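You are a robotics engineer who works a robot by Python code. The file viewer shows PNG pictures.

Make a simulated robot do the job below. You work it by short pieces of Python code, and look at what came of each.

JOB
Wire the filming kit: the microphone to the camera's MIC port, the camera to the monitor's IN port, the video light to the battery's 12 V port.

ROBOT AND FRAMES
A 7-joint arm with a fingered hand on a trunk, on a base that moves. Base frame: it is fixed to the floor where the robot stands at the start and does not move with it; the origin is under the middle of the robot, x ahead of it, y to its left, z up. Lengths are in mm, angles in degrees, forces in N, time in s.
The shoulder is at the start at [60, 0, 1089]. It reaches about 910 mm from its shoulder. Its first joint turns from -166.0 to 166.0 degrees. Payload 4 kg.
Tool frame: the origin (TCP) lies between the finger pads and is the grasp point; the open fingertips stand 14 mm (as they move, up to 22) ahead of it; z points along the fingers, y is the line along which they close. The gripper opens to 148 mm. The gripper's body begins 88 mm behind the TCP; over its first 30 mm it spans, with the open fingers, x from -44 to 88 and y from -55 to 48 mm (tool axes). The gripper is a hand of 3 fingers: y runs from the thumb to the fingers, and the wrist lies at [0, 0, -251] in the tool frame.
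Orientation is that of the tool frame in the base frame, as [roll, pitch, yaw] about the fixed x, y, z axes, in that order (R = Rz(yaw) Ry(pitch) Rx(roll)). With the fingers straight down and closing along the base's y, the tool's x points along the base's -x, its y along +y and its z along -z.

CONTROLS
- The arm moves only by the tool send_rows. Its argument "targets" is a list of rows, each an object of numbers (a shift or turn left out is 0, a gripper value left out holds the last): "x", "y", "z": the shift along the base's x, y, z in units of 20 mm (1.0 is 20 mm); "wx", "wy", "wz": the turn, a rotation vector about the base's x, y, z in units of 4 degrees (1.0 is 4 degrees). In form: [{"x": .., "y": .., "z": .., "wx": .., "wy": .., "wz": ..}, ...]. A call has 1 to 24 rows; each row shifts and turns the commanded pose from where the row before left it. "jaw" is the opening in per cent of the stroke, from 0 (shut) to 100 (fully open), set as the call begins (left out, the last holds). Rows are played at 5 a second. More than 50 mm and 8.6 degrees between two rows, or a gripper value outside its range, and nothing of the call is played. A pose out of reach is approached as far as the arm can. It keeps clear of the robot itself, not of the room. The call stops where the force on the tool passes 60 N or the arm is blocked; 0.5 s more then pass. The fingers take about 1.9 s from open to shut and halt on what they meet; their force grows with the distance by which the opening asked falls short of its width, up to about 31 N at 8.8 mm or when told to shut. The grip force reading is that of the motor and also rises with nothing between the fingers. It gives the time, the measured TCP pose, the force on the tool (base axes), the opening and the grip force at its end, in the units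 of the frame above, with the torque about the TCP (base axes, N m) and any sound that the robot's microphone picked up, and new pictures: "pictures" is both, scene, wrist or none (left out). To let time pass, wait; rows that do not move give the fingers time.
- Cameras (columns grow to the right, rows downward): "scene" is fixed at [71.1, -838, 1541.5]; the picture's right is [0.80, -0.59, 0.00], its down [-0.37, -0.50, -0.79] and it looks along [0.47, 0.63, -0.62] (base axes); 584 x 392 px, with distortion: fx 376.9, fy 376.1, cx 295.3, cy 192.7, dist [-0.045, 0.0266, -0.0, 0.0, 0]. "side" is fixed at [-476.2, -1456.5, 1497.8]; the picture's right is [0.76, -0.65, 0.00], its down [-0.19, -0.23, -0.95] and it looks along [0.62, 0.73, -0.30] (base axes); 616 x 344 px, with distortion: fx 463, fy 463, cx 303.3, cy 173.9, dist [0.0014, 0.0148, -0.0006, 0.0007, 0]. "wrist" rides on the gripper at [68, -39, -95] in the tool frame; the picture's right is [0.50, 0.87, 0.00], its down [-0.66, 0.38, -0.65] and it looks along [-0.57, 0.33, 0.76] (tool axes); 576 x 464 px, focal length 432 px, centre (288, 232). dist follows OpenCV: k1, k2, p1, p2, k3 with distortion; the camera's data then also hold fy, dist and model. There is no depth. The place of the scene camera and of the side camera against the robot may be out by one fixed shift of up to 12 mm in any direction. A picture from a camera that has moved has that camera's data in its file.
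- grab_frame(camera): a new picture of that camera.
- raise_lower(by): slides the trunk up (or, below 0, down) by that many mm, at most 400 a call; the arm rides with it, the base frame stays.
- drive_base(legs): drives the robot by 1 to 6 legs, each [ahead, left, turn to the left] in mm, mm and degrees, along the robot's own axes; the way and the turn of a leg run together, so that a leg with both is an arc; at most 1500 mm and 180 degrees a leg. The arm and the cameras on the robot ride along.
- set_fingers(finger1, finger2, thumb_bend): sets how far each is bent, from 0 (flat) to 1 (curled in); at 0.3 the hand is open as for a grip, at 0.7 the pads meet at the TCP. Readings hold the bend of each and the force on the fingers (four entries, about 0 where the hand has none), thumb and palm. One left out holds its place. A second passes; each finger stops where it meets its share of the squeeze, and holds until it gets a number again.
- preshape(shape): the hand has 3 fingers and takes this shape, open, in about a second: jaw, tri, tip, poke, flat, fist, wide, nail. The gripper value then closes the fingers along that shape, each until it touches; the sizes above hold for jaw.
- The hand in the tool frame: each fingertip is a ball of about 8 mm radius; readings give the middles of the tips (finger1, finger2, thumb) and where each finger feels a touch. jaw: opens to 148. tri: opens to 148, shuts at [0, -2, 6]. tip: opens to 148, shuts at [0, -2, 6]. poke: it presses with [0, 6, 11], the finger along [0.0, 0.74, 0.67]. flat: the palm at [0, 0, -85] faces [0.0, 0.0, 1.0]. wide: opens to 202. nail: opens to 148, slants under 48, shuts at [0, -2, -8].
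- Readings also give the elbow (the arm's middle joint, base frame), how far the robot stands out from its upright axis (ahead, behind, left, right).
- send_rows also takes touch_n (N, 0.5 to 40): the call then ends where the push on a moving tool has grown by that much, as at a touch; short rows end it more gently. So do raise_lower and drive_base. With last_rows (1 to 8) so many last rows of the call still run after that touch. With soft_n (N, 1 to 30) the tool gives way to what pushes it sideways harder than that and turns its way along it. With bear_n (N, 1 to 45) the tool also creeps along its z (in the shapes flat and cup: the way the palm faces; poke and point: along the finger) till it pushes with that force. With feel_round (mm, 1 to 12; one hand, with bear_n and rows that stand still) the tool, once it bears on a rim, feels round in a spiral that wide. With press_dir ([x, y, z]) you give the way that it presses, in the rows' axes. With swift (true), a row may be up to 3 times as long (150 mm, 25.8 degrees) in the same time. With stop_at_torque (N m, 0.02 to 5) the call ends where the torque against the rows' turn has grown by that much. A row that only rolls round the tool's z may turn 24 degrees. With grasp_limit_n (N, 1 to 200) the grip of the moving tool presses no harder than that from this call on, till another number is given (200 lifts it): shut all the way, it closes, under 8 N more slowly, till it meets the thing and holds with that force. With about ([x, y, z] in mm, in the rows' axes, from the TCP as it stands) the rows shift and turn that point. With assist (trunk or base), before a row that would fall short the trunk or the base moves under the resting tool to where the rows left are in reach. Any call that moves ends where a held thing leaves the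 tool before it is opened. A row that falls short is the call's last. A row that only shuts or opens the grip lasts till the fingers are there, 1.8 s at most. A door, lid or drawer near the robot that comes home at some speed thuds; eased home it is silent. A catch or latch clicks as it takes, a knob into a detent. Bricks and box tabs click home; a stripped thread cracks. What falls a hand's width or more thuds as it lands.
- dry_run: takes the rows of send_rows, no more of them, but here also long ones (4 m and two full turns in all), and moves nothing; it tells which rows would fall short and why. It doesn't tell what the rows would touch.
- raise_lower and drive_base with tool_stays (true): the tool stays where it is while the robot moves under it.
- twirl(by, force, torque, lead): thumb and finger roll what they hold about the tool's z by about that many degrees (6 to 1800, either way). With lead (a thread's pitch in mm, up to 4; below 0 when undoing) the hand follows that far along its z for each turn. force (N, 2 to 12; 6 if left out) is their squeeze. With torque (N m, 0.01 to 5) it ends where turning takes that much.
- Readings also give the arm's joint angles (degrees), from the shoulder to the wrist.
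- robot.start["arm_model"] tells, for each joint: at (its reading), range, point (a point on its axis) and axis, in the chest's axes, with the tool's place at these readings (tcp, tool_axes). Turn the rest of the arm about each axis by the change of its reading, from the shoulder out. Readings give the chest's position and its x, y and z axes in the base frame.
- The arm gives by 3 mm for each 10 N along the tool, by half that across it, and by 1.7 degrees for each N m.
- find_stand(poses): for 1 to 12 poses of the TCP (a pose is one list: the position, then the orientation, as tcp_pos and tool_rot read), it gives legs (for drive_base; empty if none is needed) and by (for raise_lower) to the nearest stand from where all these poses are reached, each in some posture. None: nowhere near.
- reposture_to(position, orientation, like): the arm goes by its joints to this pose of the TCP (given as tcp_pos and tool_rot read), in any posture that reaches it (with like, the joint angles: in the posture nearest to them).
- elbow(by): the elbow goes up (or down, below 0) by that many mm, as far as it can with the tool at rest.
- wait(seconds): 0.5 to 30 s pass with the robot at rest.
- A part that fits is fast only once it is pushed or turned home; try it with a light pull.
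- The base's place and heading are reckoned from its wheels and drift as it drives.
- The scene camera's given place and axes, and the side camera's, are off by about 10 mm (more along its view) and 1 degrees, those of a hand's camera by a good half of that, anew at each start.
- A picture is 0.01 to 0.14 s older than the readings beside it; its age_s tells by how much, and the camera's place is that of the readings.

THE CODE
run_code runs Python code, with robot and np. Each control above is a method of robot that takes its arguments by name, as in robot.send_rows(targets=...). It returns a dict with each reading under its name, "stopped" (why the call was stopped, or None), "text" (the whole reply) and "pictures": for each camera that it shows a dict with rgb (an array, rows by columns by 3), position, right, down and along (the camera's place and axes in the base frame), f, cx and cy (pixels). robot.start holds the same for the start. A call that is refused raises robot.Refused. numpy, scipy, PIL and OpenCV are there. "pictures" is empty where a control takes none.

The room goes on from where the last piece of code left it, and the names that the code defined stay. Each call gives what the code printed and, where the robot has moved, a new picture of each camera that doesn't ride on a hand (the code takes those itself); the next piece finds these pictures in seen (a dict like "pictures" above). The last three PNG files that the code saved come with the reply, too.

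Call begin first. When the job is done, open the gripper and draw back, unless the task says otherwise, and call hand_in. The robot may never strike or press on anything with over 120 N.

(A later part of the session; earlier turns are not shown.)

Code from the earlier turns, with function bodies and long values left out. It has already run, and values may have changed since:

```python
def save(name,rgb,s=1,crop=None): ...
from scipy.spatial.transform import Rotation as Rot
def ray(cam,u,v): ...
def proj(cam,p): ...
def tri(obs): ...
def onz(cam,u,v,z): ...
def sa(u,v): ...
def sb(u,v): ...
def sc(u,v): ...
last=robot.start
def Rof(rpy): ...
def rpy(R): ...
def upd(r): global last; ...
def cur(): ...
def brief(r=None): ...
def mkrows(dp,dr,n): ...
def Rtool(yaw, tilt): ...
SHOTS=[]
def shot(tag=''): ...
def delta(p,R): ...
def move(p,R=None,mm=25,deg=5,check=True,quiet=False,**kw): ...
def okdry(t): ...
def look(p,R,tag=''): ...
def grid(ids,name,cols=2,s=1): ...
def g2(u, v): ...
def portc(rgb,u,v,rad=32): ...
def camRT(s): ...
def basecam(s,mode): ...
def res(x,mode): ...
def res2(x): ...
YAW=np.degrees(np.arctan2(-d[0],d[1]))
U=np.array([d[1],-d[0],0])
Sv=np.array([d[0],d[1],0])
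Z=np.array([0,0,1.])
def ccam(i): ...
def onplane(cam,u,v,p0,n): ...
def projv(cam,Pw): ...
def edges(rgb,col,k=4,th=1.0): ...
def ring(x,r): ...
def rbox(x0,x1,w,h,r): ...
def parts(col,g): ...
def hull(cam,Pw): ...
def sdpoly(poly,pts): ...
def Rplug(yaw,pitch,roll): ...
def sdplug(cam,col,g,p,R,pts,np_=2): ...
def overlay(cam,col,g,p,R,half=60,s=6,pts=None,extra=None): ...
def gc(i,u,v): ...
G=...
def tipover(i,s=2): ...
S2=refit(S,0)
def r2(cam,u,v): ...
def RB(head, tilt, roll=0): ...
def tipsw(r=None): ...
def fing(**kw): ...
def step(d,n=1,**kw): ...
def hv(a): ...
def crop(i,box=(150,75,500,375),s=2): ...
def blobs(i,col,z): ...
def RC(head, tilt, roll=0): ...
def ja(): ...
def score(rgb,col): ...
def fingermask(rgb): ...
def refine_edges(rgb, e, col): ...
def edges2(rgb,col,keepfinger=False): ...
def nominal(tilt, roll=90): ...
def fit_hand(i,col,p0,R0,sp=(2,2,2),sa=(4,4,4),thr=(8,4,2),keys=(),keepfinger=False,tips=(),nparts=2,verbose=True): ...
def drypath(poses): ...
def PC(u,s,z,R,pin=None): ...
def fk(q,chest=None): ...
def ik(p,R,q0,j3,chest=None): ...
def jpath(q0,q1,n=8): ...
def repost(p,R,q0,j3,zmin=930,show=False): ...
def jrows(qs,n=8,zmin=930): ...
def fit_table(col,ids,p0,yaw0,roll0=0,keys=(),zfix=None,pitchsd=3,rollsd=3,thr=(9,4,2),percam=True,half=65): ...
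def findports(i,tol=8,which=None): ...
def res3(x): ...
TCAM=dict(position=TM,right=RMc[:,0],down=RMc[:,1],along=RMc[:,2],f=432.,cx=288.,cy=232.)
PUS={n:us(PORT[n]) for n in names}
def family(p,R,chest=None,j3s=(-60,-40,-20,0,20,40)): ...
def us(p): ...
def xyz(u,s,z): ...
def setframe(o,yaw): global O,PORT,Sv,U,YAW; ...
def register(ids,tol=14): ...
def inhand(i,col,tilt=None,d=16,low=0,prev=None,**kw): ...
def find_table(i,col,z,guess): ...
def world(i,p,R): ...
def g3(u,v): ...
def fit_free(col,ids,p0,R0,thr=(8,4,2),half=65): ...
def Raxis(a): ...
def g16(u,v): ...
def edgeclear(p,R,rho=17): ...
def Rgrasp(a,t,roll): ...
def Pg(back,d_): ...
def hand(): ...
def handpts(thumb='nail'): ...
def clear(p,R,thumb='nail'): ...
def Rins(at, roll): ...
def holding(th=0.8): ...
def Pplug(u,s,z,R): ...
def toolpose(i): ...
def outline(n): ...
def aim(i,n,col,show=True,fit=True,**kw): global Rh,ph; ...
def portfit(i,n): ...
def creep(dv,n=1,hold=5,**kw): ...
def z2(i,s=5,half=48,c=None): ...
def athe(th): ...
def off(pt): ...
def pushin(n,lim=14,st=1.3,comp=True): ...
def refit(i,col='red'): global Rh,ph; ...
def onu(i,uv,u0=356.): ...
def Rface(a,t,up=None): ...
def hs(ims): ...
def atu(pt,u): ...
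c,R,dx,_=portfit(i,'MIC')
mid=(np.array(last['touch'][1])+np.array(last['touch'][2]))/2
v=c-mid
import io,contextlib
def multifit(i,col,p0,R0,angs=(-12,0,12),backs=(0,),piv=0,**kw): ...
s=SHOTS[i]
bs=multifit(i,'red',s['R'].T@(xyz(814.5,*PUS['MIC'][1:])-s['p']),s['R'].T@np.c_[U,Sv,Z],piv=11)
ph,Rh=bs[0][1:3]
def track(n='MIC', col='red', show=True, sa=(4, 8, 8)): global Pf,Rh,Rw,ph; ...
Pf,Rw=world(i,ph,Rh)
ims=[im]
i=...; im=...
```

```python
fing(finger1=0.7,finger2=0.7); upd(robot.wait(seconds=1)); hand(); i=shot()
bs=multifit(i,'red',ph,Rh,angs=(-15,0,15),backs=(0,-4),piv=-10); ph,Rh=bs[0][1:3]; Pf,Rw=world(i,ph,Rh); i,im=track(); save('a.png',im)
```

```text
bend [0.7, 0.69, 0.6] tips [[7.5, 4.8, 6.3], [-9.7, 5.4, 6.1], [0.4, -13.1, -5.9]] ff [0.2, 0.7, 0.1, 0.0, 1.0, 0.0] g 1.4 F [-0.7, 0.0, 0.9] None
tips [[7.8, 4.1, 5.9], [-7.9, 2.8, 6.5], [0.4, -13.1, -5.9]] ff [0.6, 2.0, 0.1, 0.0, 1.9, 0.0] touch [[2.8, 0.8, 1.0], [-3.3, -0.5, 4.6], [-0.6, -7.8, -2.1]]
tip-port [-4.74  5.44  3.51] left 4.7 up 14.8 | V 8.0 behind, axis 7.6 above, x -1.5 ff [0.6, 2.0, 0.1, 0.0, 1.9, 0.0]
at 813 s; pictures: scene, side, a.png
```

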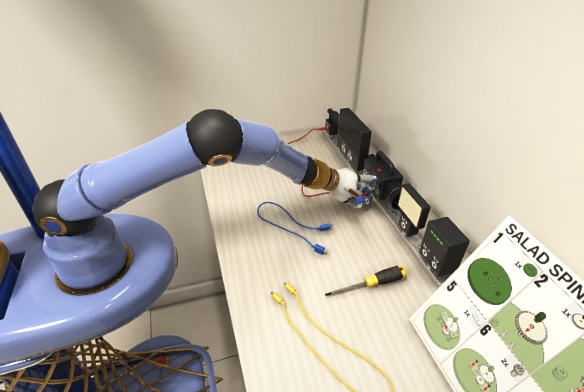

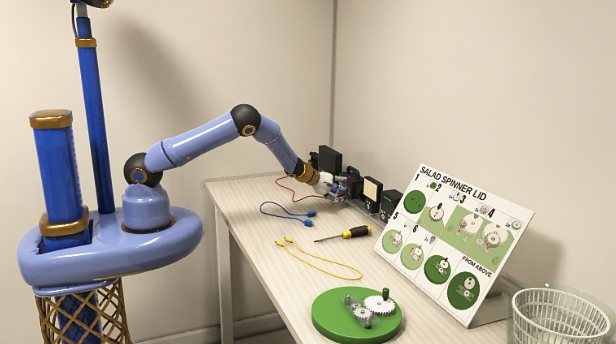

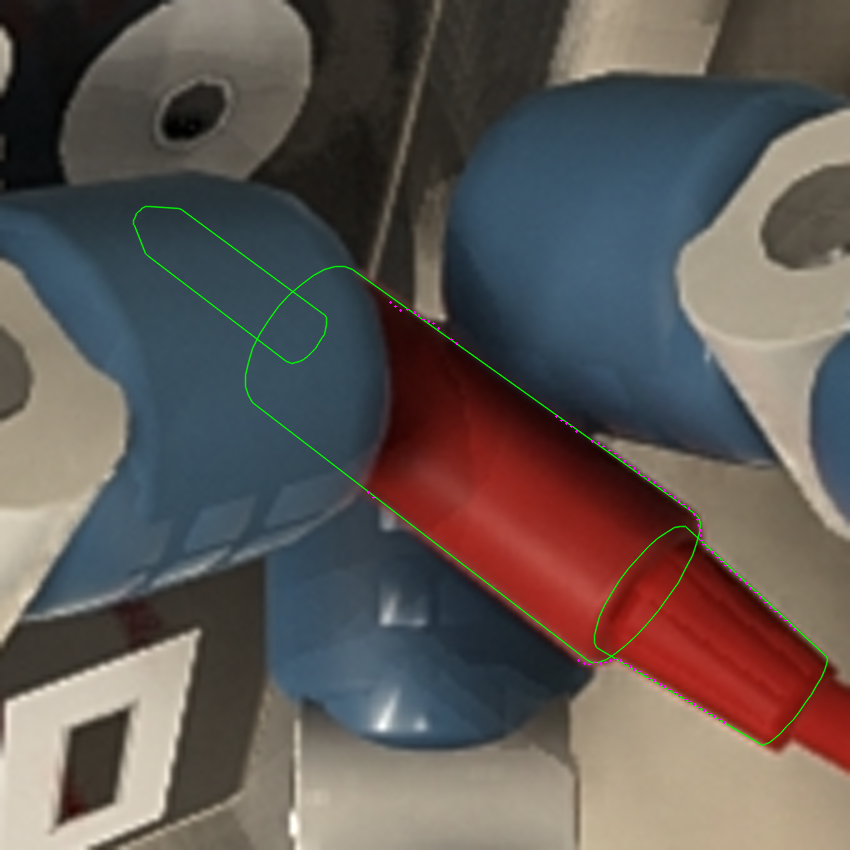

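```python
def hold2():
    f=last['finger forces']; return f[4]>0.6 and max(f[0],f[1])>0.6
p,R=cur(); move(p-U*45+Z*15,R,mm=6); assert hold2()
move(xyz(700,10,930),RC(YAW,25),mm=8,deg=3); ja(); hand(); assert hold2()
move(xyz(650,40,920),RC(YAW,-25),mm=8,deg=3); ja(); hand(); assert hold2()
upd(robot.wait(seconds=.5)); i=shot(); bs=multifit(i,'red',ph,Rh,angs=(-10,0,10),piv=-10); ph,Rh=bs[0][1:3]; Pf,Rw=world(i,ph,Rh); i,im=track(); print(us(Pf+14*Rw[:,0]),clear(*cur()))
save('a.png',SHOTS[i]['cam']['rgb'],2)
```

```text
t 815.0 p [706.9, -266.9, 911.2] rot [-125.2, 18.2, -114.9] F [-0.5, -0.3, -0.2] T [0.01, 0.04, 0.0] w 7.0 g 2.0 stop None
t 818.5 p [665.8, -212.2, 932.0] rot [-155.0, -0.1, -108.7] F [-1.2, 0.6, 0.6] T [-0.03, 0.02, 0.0] w 7.0 g 1.8 stop None
J [11.0, 45.0, 37.3, 87.7, 127.1, -39.0, 50.0] elbow [ 344.67 -138.44 1305.98]
tips [[7.8, 4.1, 5.9], [-7.9, 2.8, 6.5], [0.4, -13.1, -5.9]] ff [0.6, 2.0, 0.0, 0.0, 1.8, 0.0] touch [[2.9, 0.9, 0.6], [-4.4, -0.9, 2.8], [-0.4, -8.3, -1.6]]
t 822.2 p [631.4, -175.2, 920.5] rot [162.5, 0.0, -109.0] F [0.2, 0.3, -0.7] T [0.02, 0.02, 0.02] w 7.0 g 2.3 stop None
J [-8.6, 79.0, 42.3, 12.5, 144.1, -108.4, 18.2] elbow [ 414.79  -34.18 1121.68]
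tips [[7.4, 4.9, 5.2], [-8.2, 3.0, 6.5], [0.4, -13.1, -5.9]] ff [0.5, 1.9, 0.0, 0.1, 1.9, 0.0] touch [[3.2, 1.1, 0.4], [-4.2, -1.0, 2.6], [-0.1, -9.6, -1.4]]
tip-port [-151.03   61.59    5.78] left 0.3 up -40.6 | V 10.9 behind, axis 10.7 above, x 1.6 ff [0.5, 1.8, 0.0, 0.0, 1.8, 0.0]
[674.24  34.24 906.02] face 80 cam, table 55 f1 tip, wall 378 f1 kn
at 823 s; pictures: scene, side, a.png
```

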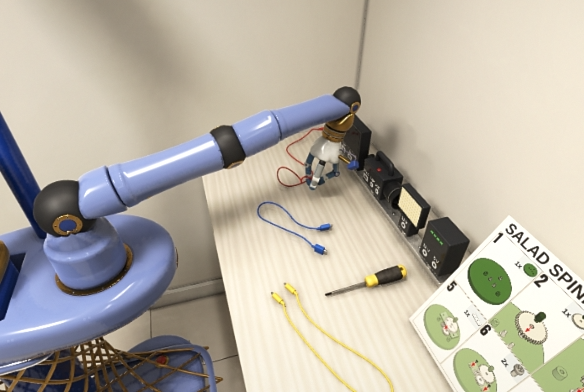

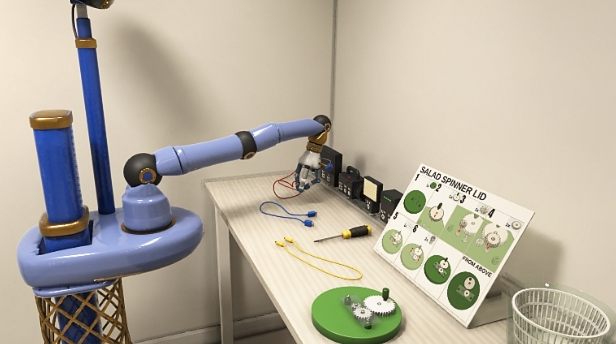

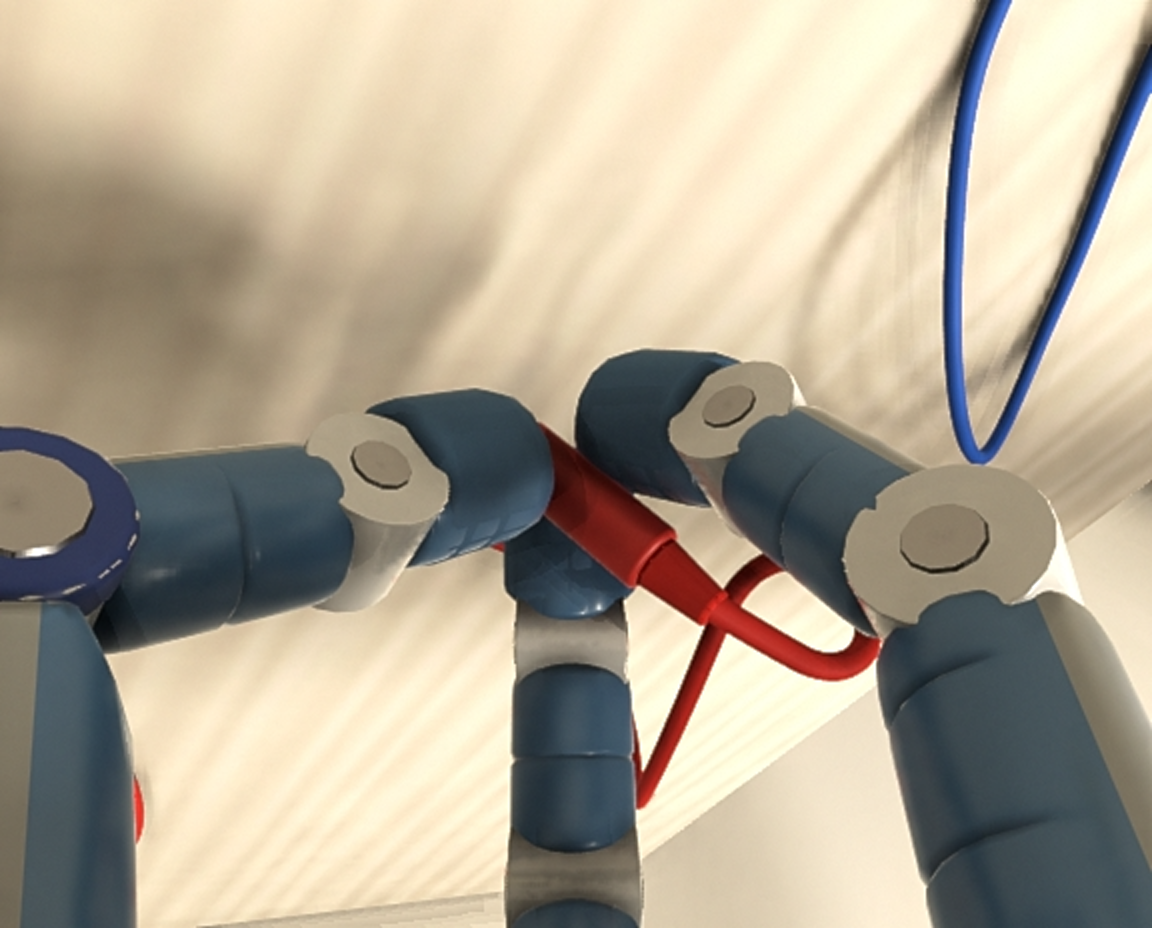

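```python
print([us(onz(ccam(i),u/2,v/2,853))[:2].round(0) for u,v in [(995,5),(955,200),(953,380),(980,460),(1040,330),(1148,55)]])
sc=robot.grab_frame(camera='scene')['pictures']['scene']
print([us(onz(S2,*q,853))[:2].round(0) for q in [(262,207),(272,203),(285,213),(305,228),(325,228),(270,222),(295,234),(320,249)]])
save('a.png',sc['rgb'][120:280,220:400],6)
```

```text
[array([585., -40.]), array([556.,  -7.]), array([505.,  34.]), array([461.,  57.]), array([494.,  11.]), array([542., -49.])]
[array([505.,  48.]), array([537.,  57.]), array([561.,   3.]), array([596., -72.]), array([648., -88.]), array([511., -21.]), array([563., -86.]), array([ 607., -157.])]
at 823 s; pictures: a.png
```

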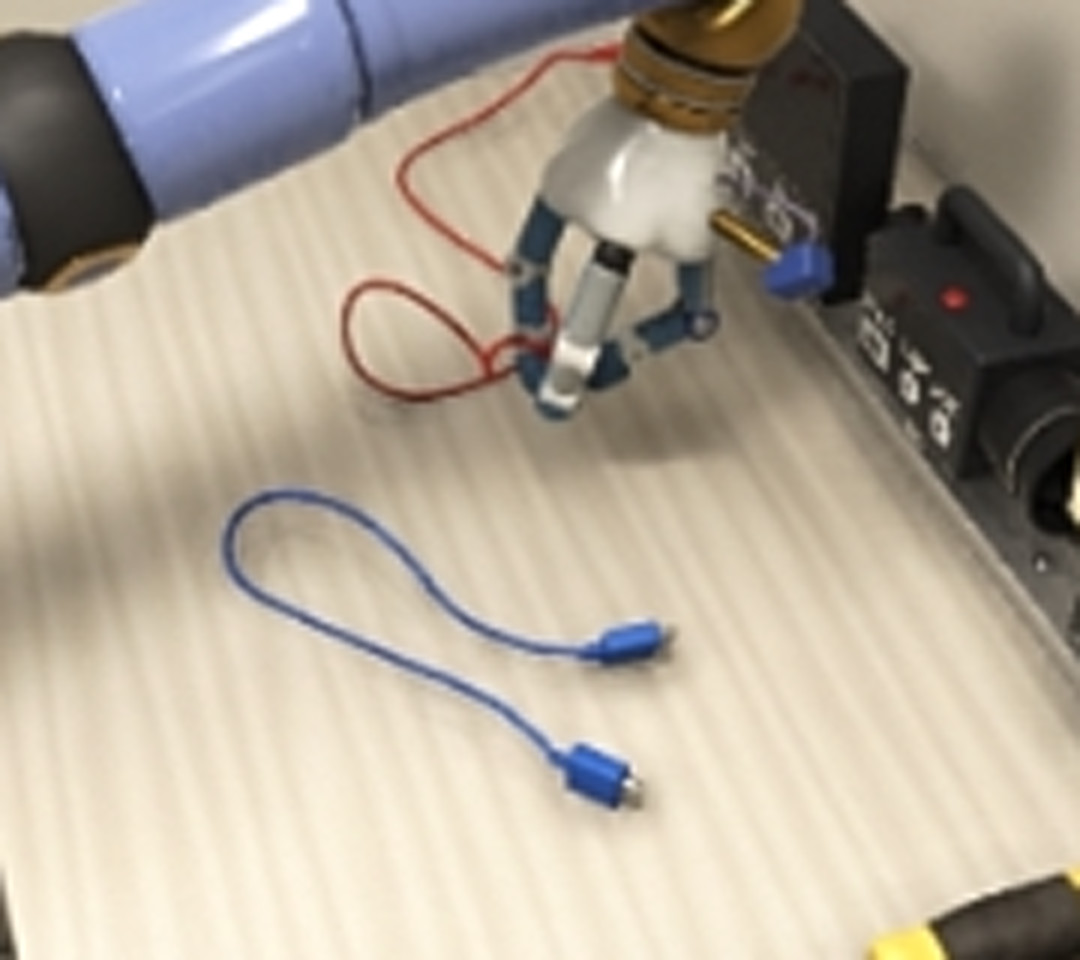

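```python
ph,Rh=bs[0][1:3]
# recover the earlier, better conditioned fit
j=len(SHOTS)-3; print([k for k in range(len(SHOTS)-4,len(SHOTS))])
for (u,s,z,h,t) in ((620,60,945,0,5),(590,110,960,70,0),(570,140,945,130,0),(560,150,925,161,-30)):
    move(xyz(u,s,z),RC(h,t),mm=10,deg=4); ja(); print(last['finger forces']); assert hold2()
upd(robot.wait(seconds=.5)); i=shot(); save('a.png',SHOTS[i]['cam']['rgb'],2); hand()
```

```text
[225, 226, 227, 228]
t 824.8 p [607.8, -140.4, 945.6] rot [-175.0, -0.1, -89.8] F [-0.4, 0.0, 0.3] T [0.0, -0.01, 0.02] w 7.0 g 2.4 stop None
J [12.3, 49.2, 50.4, 81.0, 138.6, -63.5, 24.9] elbow [ 357.23 -140.62 1292.58]
[0.5, 1.6, 0.1, 0.1, 1.8, 0.0]
t 828.8 p [592.4, -85.3, 961.0] rot [179.7, 0.0, -20.0] F [0.8, 0.1, -1.4] T [0.01, -0.05, 0.01] w 7.0 g 1.9 stop None
J [10.4, 55.6, 63.3, 77.2, 130.5, -76.5, -35.4] elbow [ 375.17 -129.68 1265.28]
[0.5, 1.7, 0.1, 0.1, 1.6, 0.0]
t 832.3 p [583.9, -47.4, 944.2] rot [-179.9, -0.4, 39.8] F [-0.2, 0.1, -0.1] T [0.04, 0.02, 0.01] w 7.0 g 1.8 stop None
J [10.0, 61.7, 71.5, 79.7, 121.9, -78.7, -86.7] elbow [ 388.89 -129.67 1238.18]
[0.4, 1.7, 0.0, 0.0, 1.7, 0.1]
t 835.0 p [579.5, -37.1, 926.6] rot [150.4, 0.4, 70.9] F [0.9, 0.4, -0.5] T [-0.03, 0.02, -0.01] w 7.0 g 2.1 stop None
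J [10.8, 50.8, 66.0, 109.5, 90.1, -59.7, -81.5] elbow [ 358.3  -126.64 1288.68]
[0.5, 1.6, 0.0, 0.0, 1.7, 0.0]
tips [[7.4, 4.9, 5.2], [-8.2, 3.0, 6.5], [0.4, -13.1, -5.9]] ff [0.6, 1.7, 0.0, 0.0, 1.7, 0.0] touch [[3.1, 1.3, 2.0], [-4.3, -0.4, 2.6], [0.1, -8.4, -2.0]]
at 835 s; pictures: scene, side, a.png
```

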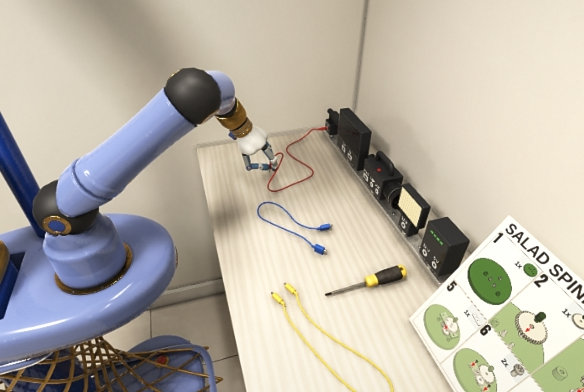

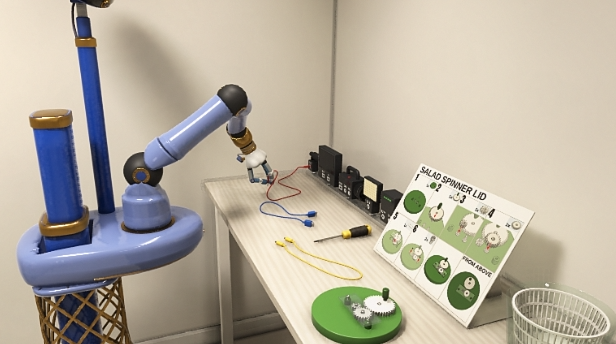

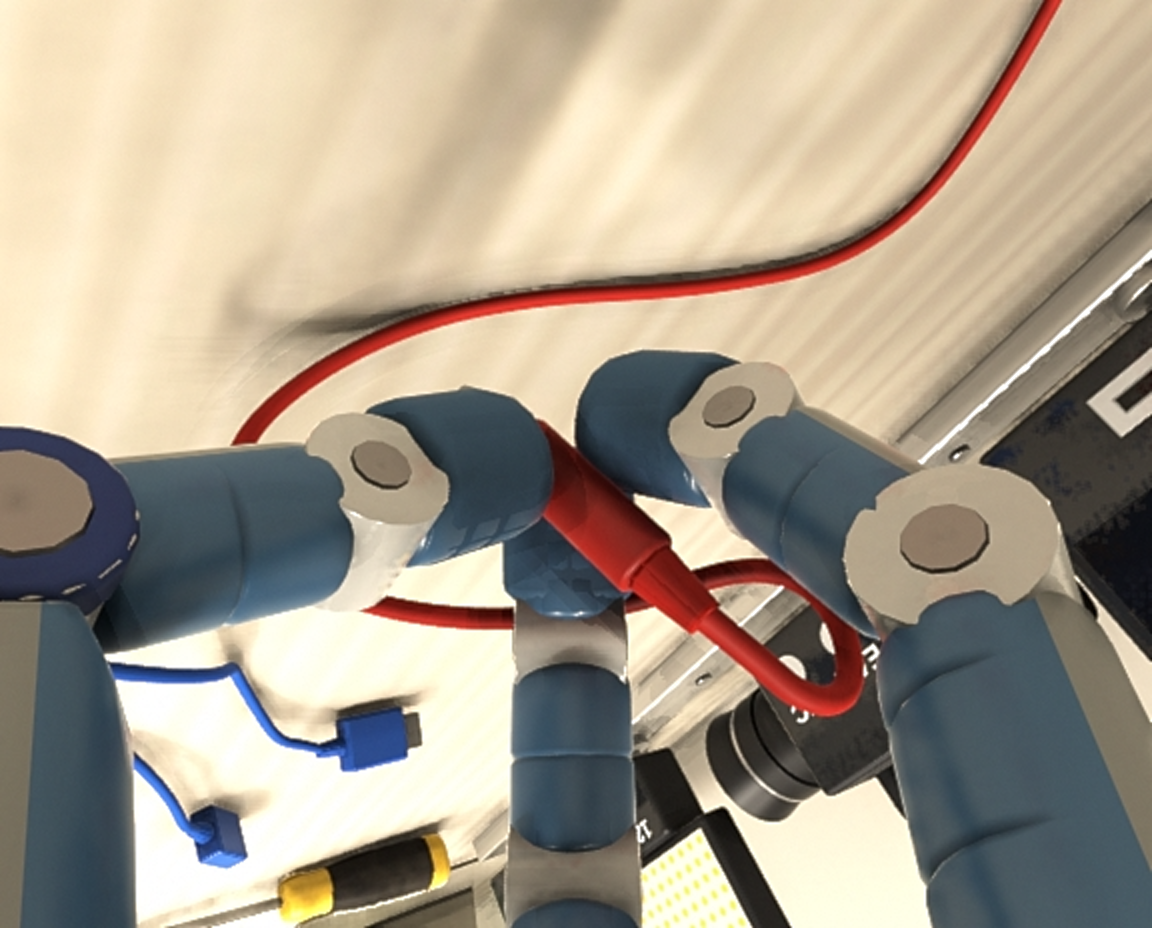

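```python
p0=np.array([-1.5,-8.5,7.0]); 
def cagefit(i,col='red',back=12,t=48):
    R0=Raxis(athe(90-t)); tp=SHOTS[i]['tips']; m=(tp[0]+tp[1])/2; up=np.array([0,-np.sin(np.radians(t)),-np.cos(np.radians(t))])
    bs=multifit(i,col,m+up*8+R0[:,0]*back,R0,angs=(-8,8),backs=(-4,0,4),piv=-back)
    out=[]
    for n,p,R,im in bs:
        a=R[:,0]; d=m-p; al=d@a; o=d-al*a; dth=tp[2]-p; dth=np.linalg.norm(dth-(dth@a)*a)
        out.append((n-8*max(0,abs(dth-(8+G[col]['w']/2 if 'w' in G[col] else 12.6))-.8),n,-al,np.linalg.norm(o),dth,np.degrees(np.arctan2(a[2],-a[1])),np.degrees(np.arcsin(a[0])),p,R,im))
    out.sort(key=lambda t:-t[0])
    for o in out[:2]: print('n %d back %.1f offV %.1f thumb %.1f t %.1f ax %.1f'%o[1:7])
    return out[0][7:]
print(G['red'])
step([0,0,-38],8,touch_n=2); upd(robot.wait(seconds=.5)); i=shot(); ph,Rh,im=cagefit(i,back=8,t=42); pw,Rw=world(i,ph,Rh); print('tip',us(pw+14*Rw[:,0])); ims=[crop(i,(170,110,400,370),3)]
fing(finger1=0.684,finger2=0.684); upd(robot.wait(seconds=1)); hand(); i=shot(); ims.append(crop(i,(170,110,400,370),3))
save('a.png',hs(ims))
```

```text
{'L': 25.4, 'r': 4.85, 'b0': 4.0, 'b1': 2.85, 'bl': 10, 'pr': 1.75, 'pl': 14}
t 837.4 p [580.8, -36.9, 887.5] rot [150.2, 0.5, 70.8] F [-0.3, 0.4, 0.0] T [0.0, -0.03, -0.01] w 7.0 g 1.7 stop None
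n 88 back 8.6 offV 7.9 thumb 12.5 t 42.5 ax -7.5
n 87 back 8.6 offV 7.8 thumb 12.5 t 42.2 ax -7.3
tip [553.97 146.06 865.62]
bend [0.68, 0.68, 0.6] tips [[9.8, 5.3, 6.4], [-9.5, 4.7, 7.9], [0.4, -13.1, -5.9]] ff [2.4, 2.9, 0.0, 0.0, 1.5, 0.0] g 3.6 F [0.2, -0.4, 0.1] None
tips [[9.9, 3.6, 4.8], [-10.3, 3.1, 6.2], [0.4, -13.1, -5.9]] ff [3.9, 4.8, 0.1, 0.1, 2.1, 0.1] touch [[4.4, 3.6, 2.9], [-4.7, 2.6, 3.4], [-0.2, -11.2, 2.4]]
at 840 s; pictures: scene, side, a.png
```

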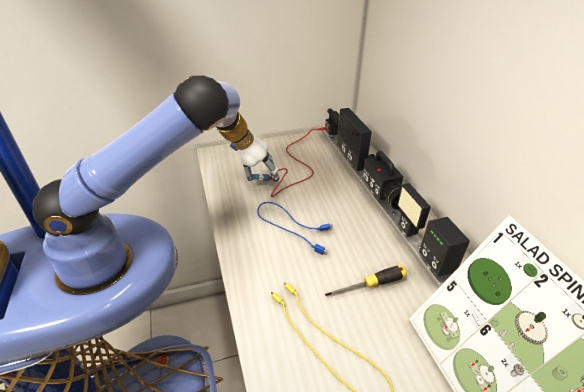

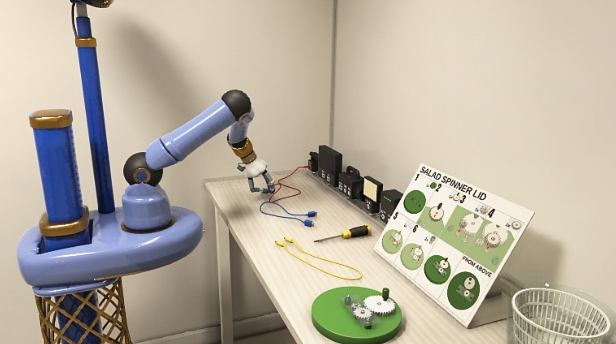

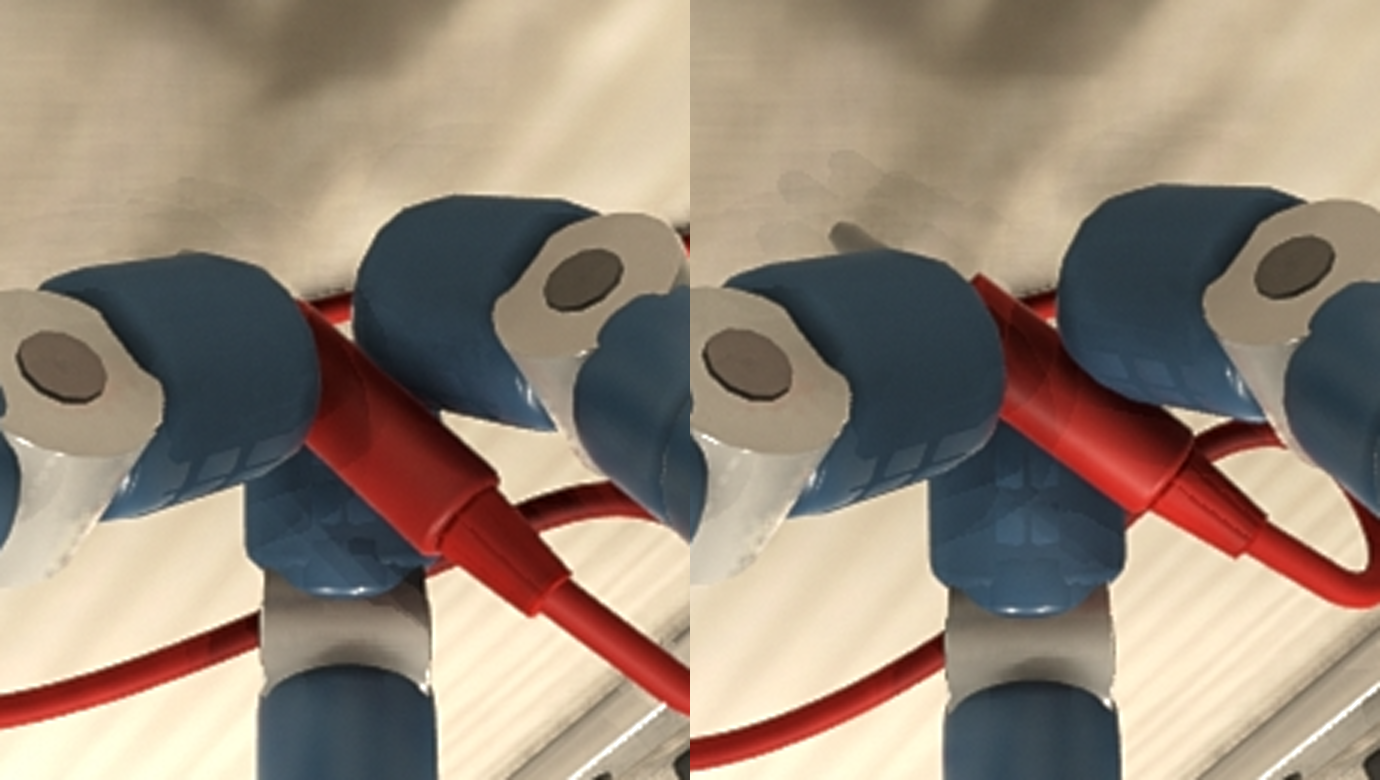

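```python
upd(robot.wait(seconds=2)); hand(); i=shot()
tp=SHOTS[i]['tips']; m=(tp[0]+tp[1])/2; R0=Raxis(athe(60))
bs=multifit(i,'red',m+np.array([0,-1,-2.])+R0[:,0]*15,R0,angs=(-8,8),backs=(-3,3),piv=-15)
for n,p,R,im in bs[:5]:
    a=R[:,0]; d=m-p; al=d@a; o=d-al*a; dth=tp[2]-p; dth=np.linalg.norm(dth-(dth@a)*a)
    print(n,'back %.1f'%-al,-o,'thumb %.1f t %.1f ax %.1f'%(dth,np.degrees(np.arctan2(a[2],-a[1])),np.degrees(np.arcsin(a[0]))), 'tip',us(world(i,p+14*a,R)[0]))
save('a.png',bs[0][3])
```

```text
tips [[9.9, 3.6, 4.8], [-10.3, 3.1, 6.2], [0.4, -13.1, -5.9]] ff [3.9, 4.7, 0.0, 0.0, 2.2, 0.0] touch [[4.4, 4.9, 3.7], [-5.3, 2.0, 2.7], [0.1, -11.2, 1.5]]
84 back 12.8 [ 0.16 -1.24 -4.53] thumb 10.7 t 15.5 ax 4.0 tip [545.45 152.   868.8 ]
84 back 13.0 [ 0.35 -1.23 -4.83] thumb 10.2 t 14.6 ax 4.6 tip [544.93 152.45 869.26]
83 back 12.6 [-0.17 -1.23 -3.98] thumb 11.6 t 17.1 ax 2.9 tip [546.42 151.14 867.95]
83 back 12.8 [ 0.13 -1.25 -4.47] thumb 10.8 t 15.7 ax 3.9 tip [545.56 151.9  868.7 ]
82 back 12.2 [-0.79 -1.05 -3.02] thumb 12.9 t 18.7 ax 2.0 tip [547.82 150.03 866.96]
at 842 s; pictures: scene, side, a.png
```

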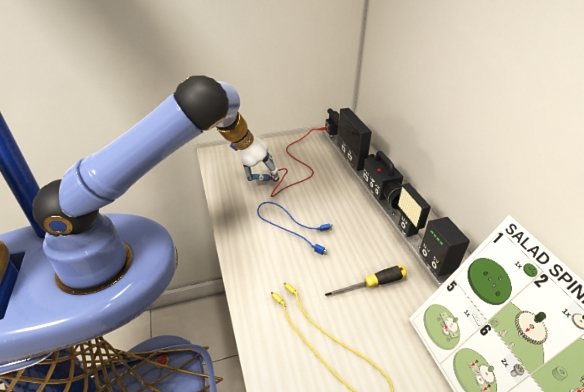

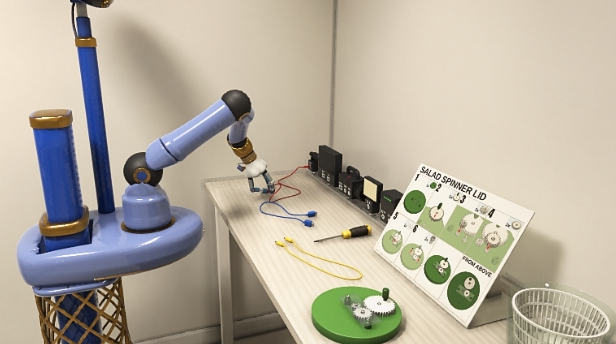

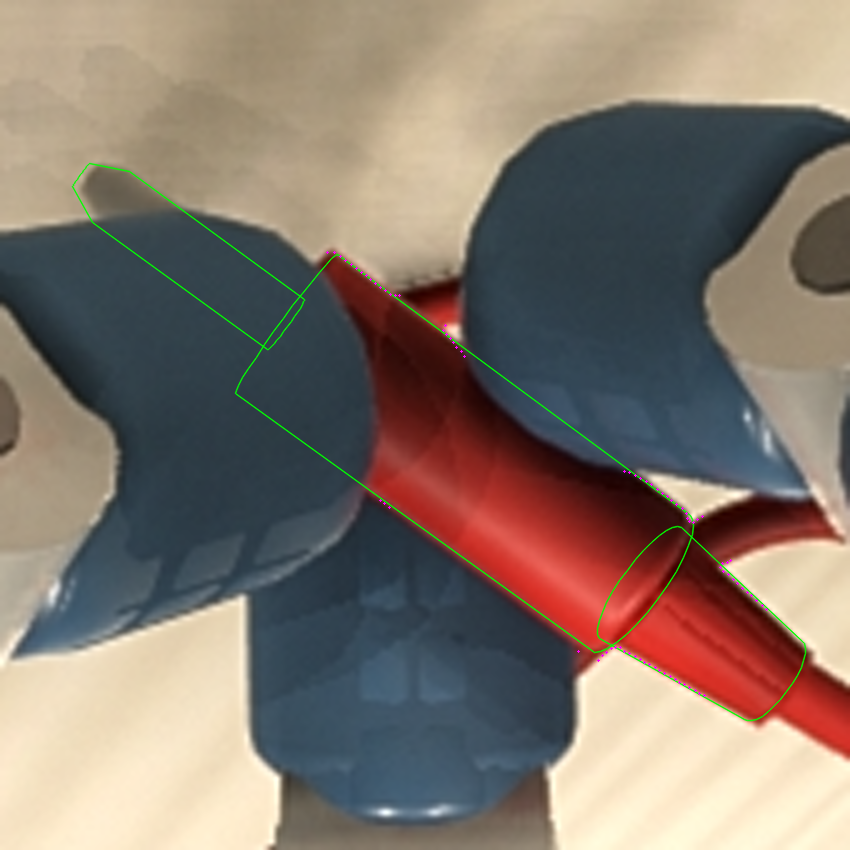

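```python
ph,Rh=bs[4][1:3]
W=[(xyz(520,190,930),RC(161,-30)),(xyz(400,285,930),RC(161,-30)),(xyz(325,300,890),RC(161,-50)),(xyz(333,300,800),RC(161,-68))]
drypath(W)
family(*W[-1],None,(0,30,60))
for p,R in W[:3]:
    move(p,R,mm=10,deg=4); ja(); print(last['finger forces']); assert holding()
```

```text
every row is in reach
0 [-88.  64.   0. 106. -87.  68. 169.] err 0.0 elbow [  98.  207. 1206.]
30 [ -63.   70.   30.  106. -105.   93.  166.] err 0.0 elbow [ 223.  188. 1174.]
60 [ -40.   93.   60.  106. -136.  122.  148.] err 0.0 elbow [ 326.  127. 1051.]
t 844.3 p [552.8, 12.6, 929.7] rot [149.9, 0.4, 71.2] F [0.7, 0.1, -0.5] T [0.0, 0.03, 0.05] w 8.1 g 5.6 stop None
J [4.2, 49.6, 66.8, 111.1, 91.1, -63.1, -74.9] elbow [ 354.7   -97.98 1293.08]
[3.8, 4.6, 0.0, 0.1, 2.4, 0.0]
t 848.0 p [470.3, 143.7, 928.9] rot [150.0, -0.2, 71.1] F [0.2, -0.5, -0.6] T [-0.01, 0.02, 0.02] w 8.1 g 5.2 stop None
J [-16.2, 51.6, 67.6, 109.2, 94.5, -73.5, -59.7] elbow [ 338.82   -3.57 1284.38]
[3.8, 4.6, 0.0, 0.1, 2.2, 0.1]
t 850.2 p [405.1, 180.6, 891.6] rot [129.8, 0.0, 71.3] F [-0.1, 0.2, 0.1] T [-0.01, 0.02, 0.0] w 8.1 g 4.9 stop None
J [-40.4, 56.5, 55.1, 115.3, 81.1, -89.0, -31.3] elbow [ 290.12  102.61 1260.88]
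[3.7, 4.4, 0.0, 0.0, 2.2, 0.0]
at 850 s; pictures: scene, side
```

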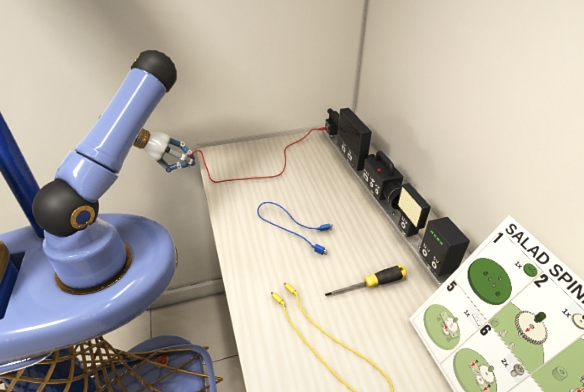

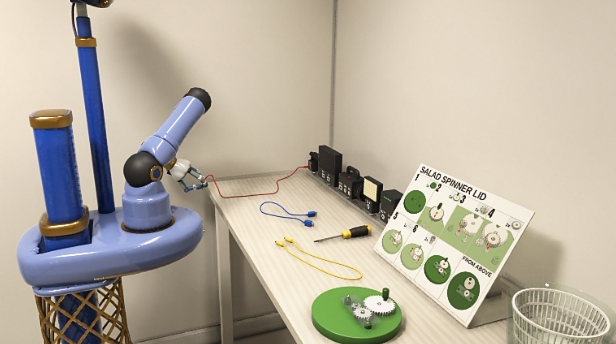

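```python
move(xyz(322,280,795),RC(161,-65),mm=6,deg=3,touch_n=3); ja()
move(xyz(334,270,795),RC(161,-65),mm=4,deg=3,touch_n=3); upd(robot.wait(seconds=.5)); i0=shot(); hand()
pw,Rw=world(i0,ph,Rh); print(us(pw),us(pw-35*Rw[:,0]))
fing(finger1=0.63,finger2=0.63); upd(robot.wait(seconds=1.5)); i1=shot()
p,R=cur(); step(-U*22,5); upd(robot.wait(seconds=1.5)); i2=shot()
grid([i0,i1,i2],'a.png',3,1.1)
```

```text
t 854.6 p [394.1, 163.0, 793.6] rot [115.3, 0.0, 70.8] F [-0.4, 0.5, -0.3] T [-0.01, 0.0, -0.01] w 8.1 g 4.8 stop None
J [-55.2, 72.3, 38.2, 110.9, 70.8, -98.6, -13.4] elbow [ 259.11  171.29 1160.68]
t 856.1 p [402.6, 154.8, 794.2] rot [115.3, 0.0, 70.7] F [-0.3, -0.1, 0.8] T [-0.01, 0.02, -0.01] w 8.9 g 0.0 stop stopped in row 5: the held thing left the tool; the commanded pose is now the measured one
tips [[10.5, 5.9, 6.1], [-10.3, 5.6, 5.9], [-0.3, -11.9, -6.0]] ff [0.0, 0.1, 0.0, 0.0, 0.0, 0.0] touch None
[333.52 273.9  782.86] [337.5  272.67 817.62]
bend [0.63, 0.63, 0.6] tips [[17.7, 11.0, 6.2], [-17.3, 10.7, 5.3], [-0.3, -11.9, -6.0]] ff [0.0, 0.0, 0.1, 0.1, 0.0, 0.1] g 0.1 F [-0.8, 0.1, -0.6] None
t 860.7 p [380.8, 161.1, 794.9] rot [115.3, 0.0, 70.8] F [0.1, -0.4, 1.0] T [-0.02, -0.02, 0.01] w 17.0 g 0.1 stop None
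at 862 s; pictures: scene, side, a.png
```

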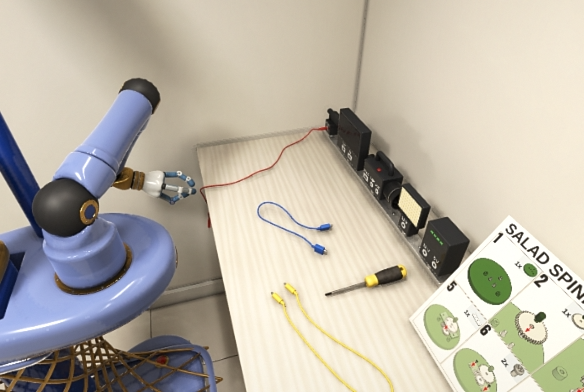

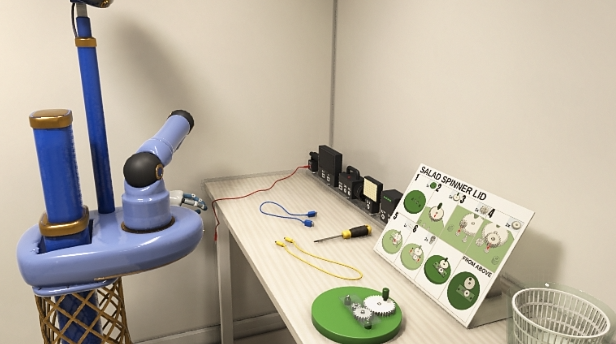

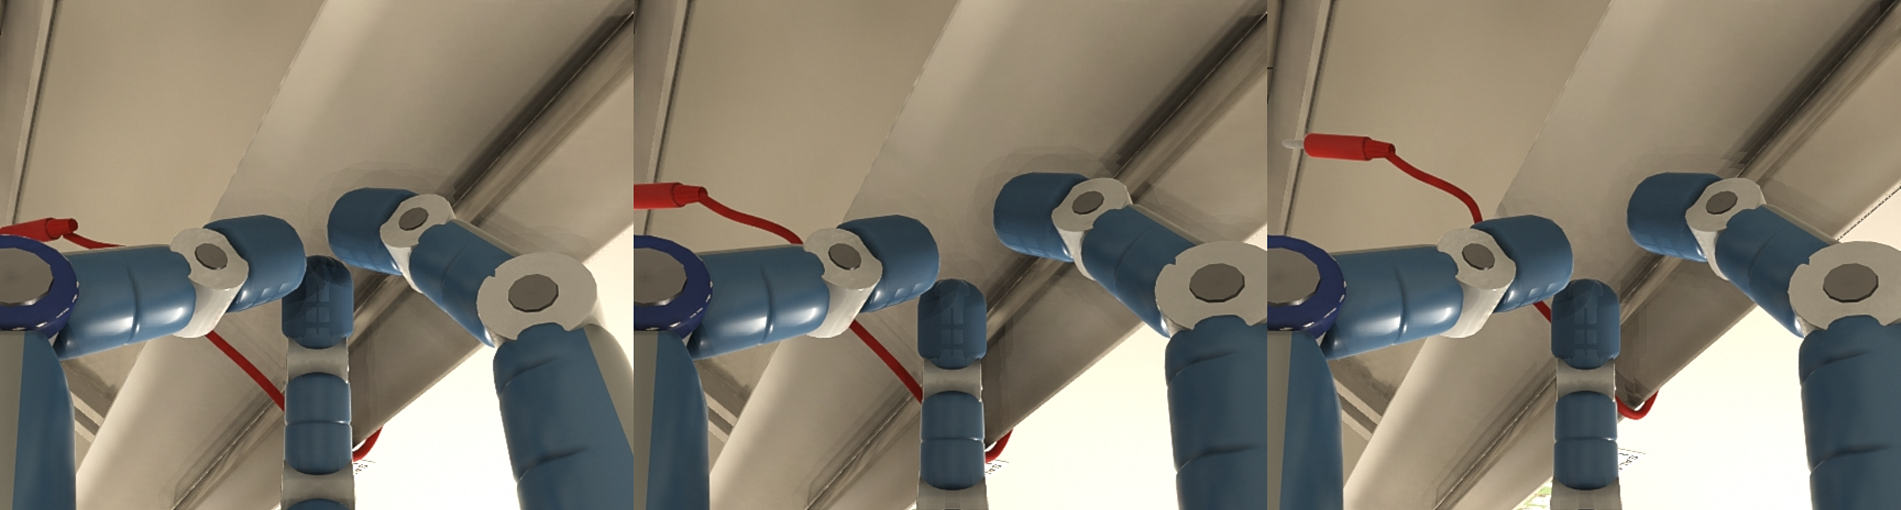

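```python
step(-U*25,3)
r=upd(robot.drive_base(legs=[[-70,-110,0]],tool_stays=True)); brief(); ja(); print(us(np.r_[last['robot x, y, heading'][:2],0]))
r=upd(robot.raise_lower(by=-80,tool_stays=True)); brief(); ja()
move(xyz(290,225,735),RC(161,-60),mm=12); ja(); upd(robot.wait(seconds=1)); i1=shot()
move(xyz(285,190,725),RC(130,-50),mm=12); ja(); upd(robot.wait(seconds=1)); i2=shot()
grid([i1,i2],'a.png',2,1.6)
```

```text
t 863.7 p [356.5, 169.2, 796.3] rot [115.3, 0.0, 70.7] F [0.4, -0.6, 0.2] T [-0.03, -0.04, 0.0] w 17.0 g 0.0 stop None
t 866.8 p [356.2, 171.0, 796.0] rot [115.3, 0.1, 70.8] F [0.2, 0.4, -0.4] T [0.01, -0.02, -0.03] w 17.0 g 0.0 stop None
J [-61.4, 75.4, 34.6, 86.1, 72.3, -90.4, -30.4] elbow [ 155.56   80.29 1146.58]
[ -41.9  -218.82   -0.12]
t 868.6 p [356.3, 171.5, 796.4] rot [115.2, 0.0, 70.9] F [-0.1, 0.0, -0.2] T [0.01, 0.05, 0.02] w 17.0 g 0.1 stop None
J [-58.7, 65.1, 38.3, 92.3, 76.1, -92.0, -34.7] elbow [ 160.94   61.63 1125.58]
t 870.3 p [346.9, 120.5, 734.3] rot [120.0, -0.1, 70.8] F [0.4, 1.1, 0.3] T [-0.04, -0.02, 0.01] w 17.0 g 0.1 stop None
J [-54.3, 67.5, 36.5, 101.5, 73.3, -87.4, -25.5] elbow [ 184.35   54.26 1109.18]
t 873.1 p [330.8, 89.7, 724.6] rot [130.1, 0.6, 40.1] F [0.8, 0.3, -0.4] T [0.0, 0.02, -0.01] w 17.1 g 0.0 stop None
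J [-50.2, 72.3, 43.7, 85.0, 95.0, -93.6, -24.0] elbow [ 206.69   50.96 1086.08]
at 874 s; pictures: scene, side, a.png
```

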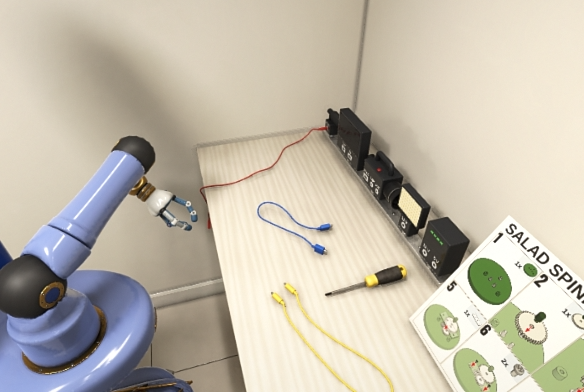

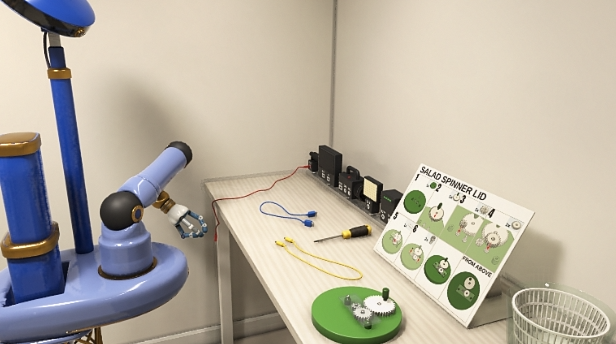

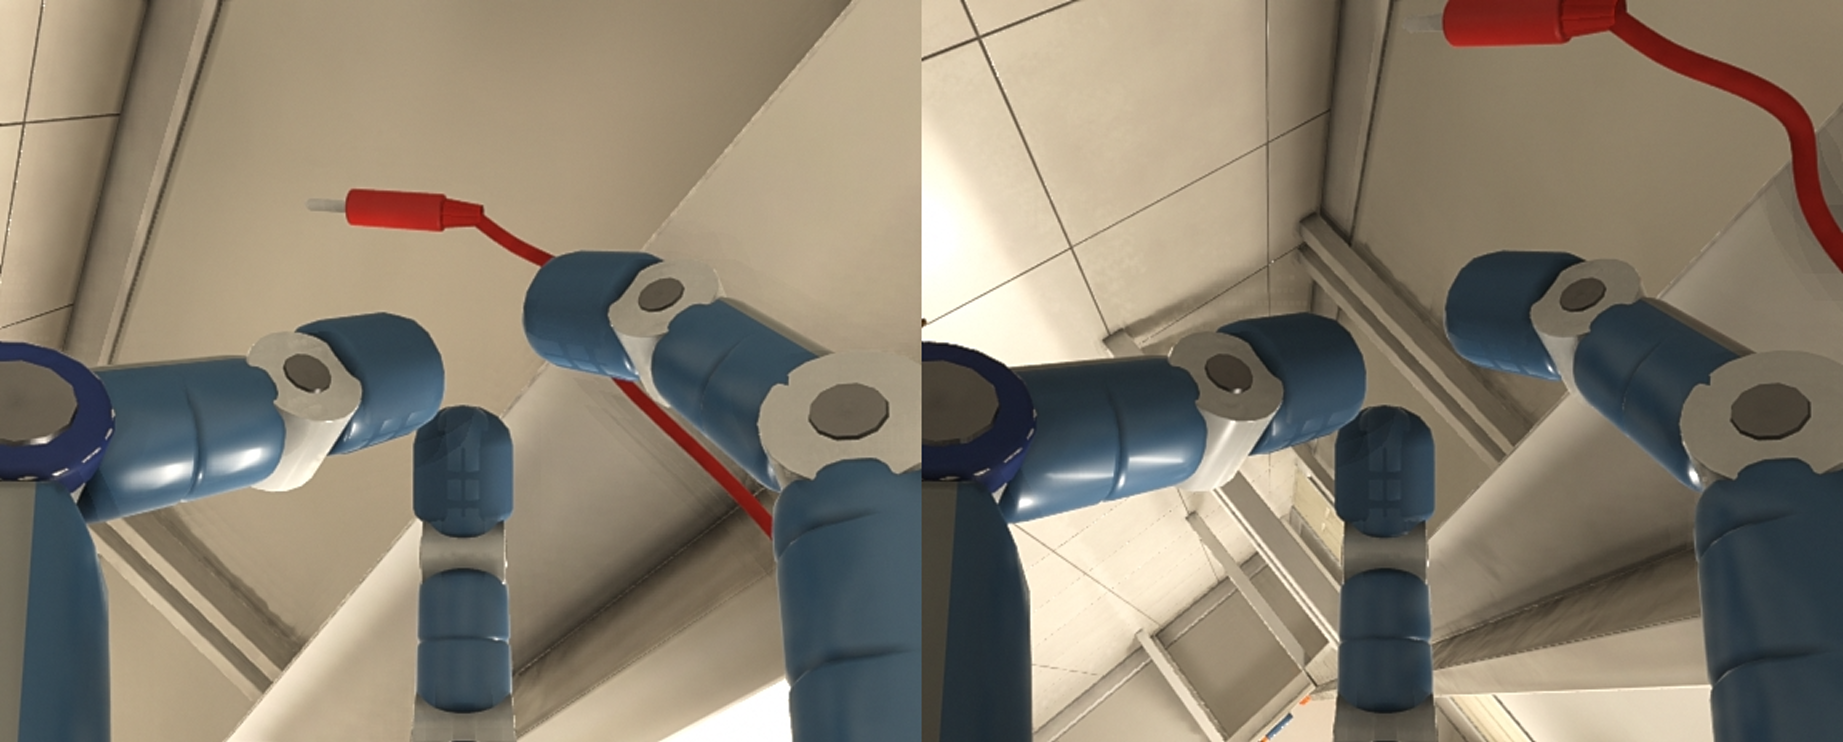

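```python
fr=tri([(ccam(i1),*g16(349,207)),(ccam(i2),*g16(1446,22))]); en=tri([(ccam(i1),*g16(482,214)),(ccam(i2),*g16(1623,10))])
print(us(fr[0]),fr[1],us(en[0]),en[1])
pw,Rw,im=fit_free('red',[i1,i2],fr[0],Raxis(fr[0]-en[0])); a=Rw[:,0].copy(); print(np.array([U,Sv,Z])@a,'end',us(pw-35.4*a))
kk=tri([(ccam(i1),*g16(545,262)),(ccam(i2),*g16(1720,72))]); print(us(kk[0]),kk[1])
def preset(j=3):
    upd(robot.preshape(shape='nail')); upd(robot.send_rows(targets=[{}]*2,jaw=20)); upd(robot.send_rows(targets=[{}]*3,jaw=j)); print(last['fingertips'],last['bend'],last['width'])
for j in (3,1,0):
    preset(j); fing(finger1=0.62,finger2=0.62); upd(robot.wait(seconds=1)); hand()
```

```text
[342.66 207.74 675.87] [[-0.3, -1.4], [0.6, 1.9]] [355.25 224.38 703.83] [[-0.2, -0.7], [0.3, 1.1]]
red us [349.33 204.06 673.49] head -128.9 droop 55.5 off [ 0.2 -0.2  0.4 -0.2  0.2 -0.4] n [166, 125]
[-0.2  -0.53 -0.82] end [356.24 222.89 702.66]
[360.34 223.16 723.72] [[-0.4, -0.9], [0.5, 1.4]]
[[8.0, 4.1, -8.2], [-8.4, 3.9, -7.9], [-0.6, -9.2, -8.7]] [0.74, 0.74, 0.62] 4.4
bend [0.62, 0.62, 0.6] tips [[18.9, 11.4, 6.3], [-20.1, 11.4, 5.8], [-0.6, -10.1, -8.0]] ff [0.1, 0.2, 0.2, 0.0, 0.0, 0.0] g 0.1 F [0.6, -0.8, -0.1] None
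tips [[19.4, 10.6, 6.6], [-20.1, 11.4, 5.8], [-0.6, -10.1, -8.0]] ff [0.0, 0.0, 0.1, 0.0, 0.0, 0.0] touch None
[[5.1, 2.9, -7.9], [-5.4, 2.8, -8.1], [0.2, -6.3, -8.7]] [0.75, 0.75, 0.64] 0.0
bend [0.62, 0.62, 0.96] tips [[19.7, 11.6, 5.4], [-19.2, 11.1, 5.7], [0.5, 13.1, -24.9]] ff [0.0, 0.0, 0.1, 0.0, 0.0, 0.1] g 0.0 F [0.3, 0.5, -0.2] None
tips [[19.7, 11.6, 5.4], [-20.0, 11.6, 6.2], [0.5, 13.1, -24.9]] ff [0.1, 0.0, 0.0, 0.0, 0.1, 0.0] touch None
[[4.0, 3.7, -8.0], [-5.3, 1.4, -8.2], [-0.4, -6.2, -9.3]] [0.75, 0.75, 0.64] 0.0
bend [0.63, 0.63, 0.94] tips [[18.7, 10.9, 5.4], [-18.8, 10.6, 4.9], [0.1, 11.6, -25.1]] ff [0.0, 0.0, 0.0, 0.0, 0.1, 0.0] g 0.1 F [0.6, -0.3, 0.3] None
tips [[19.7, 10.7, 5.9], [-20.4, 12.0, 6.2], [0.1, 11.6, -25.1]] ff [0.1, 0.0, 0.0, 0.1, 0.1, 0.1] touch None
at 897 s; pictures: scene, side
```

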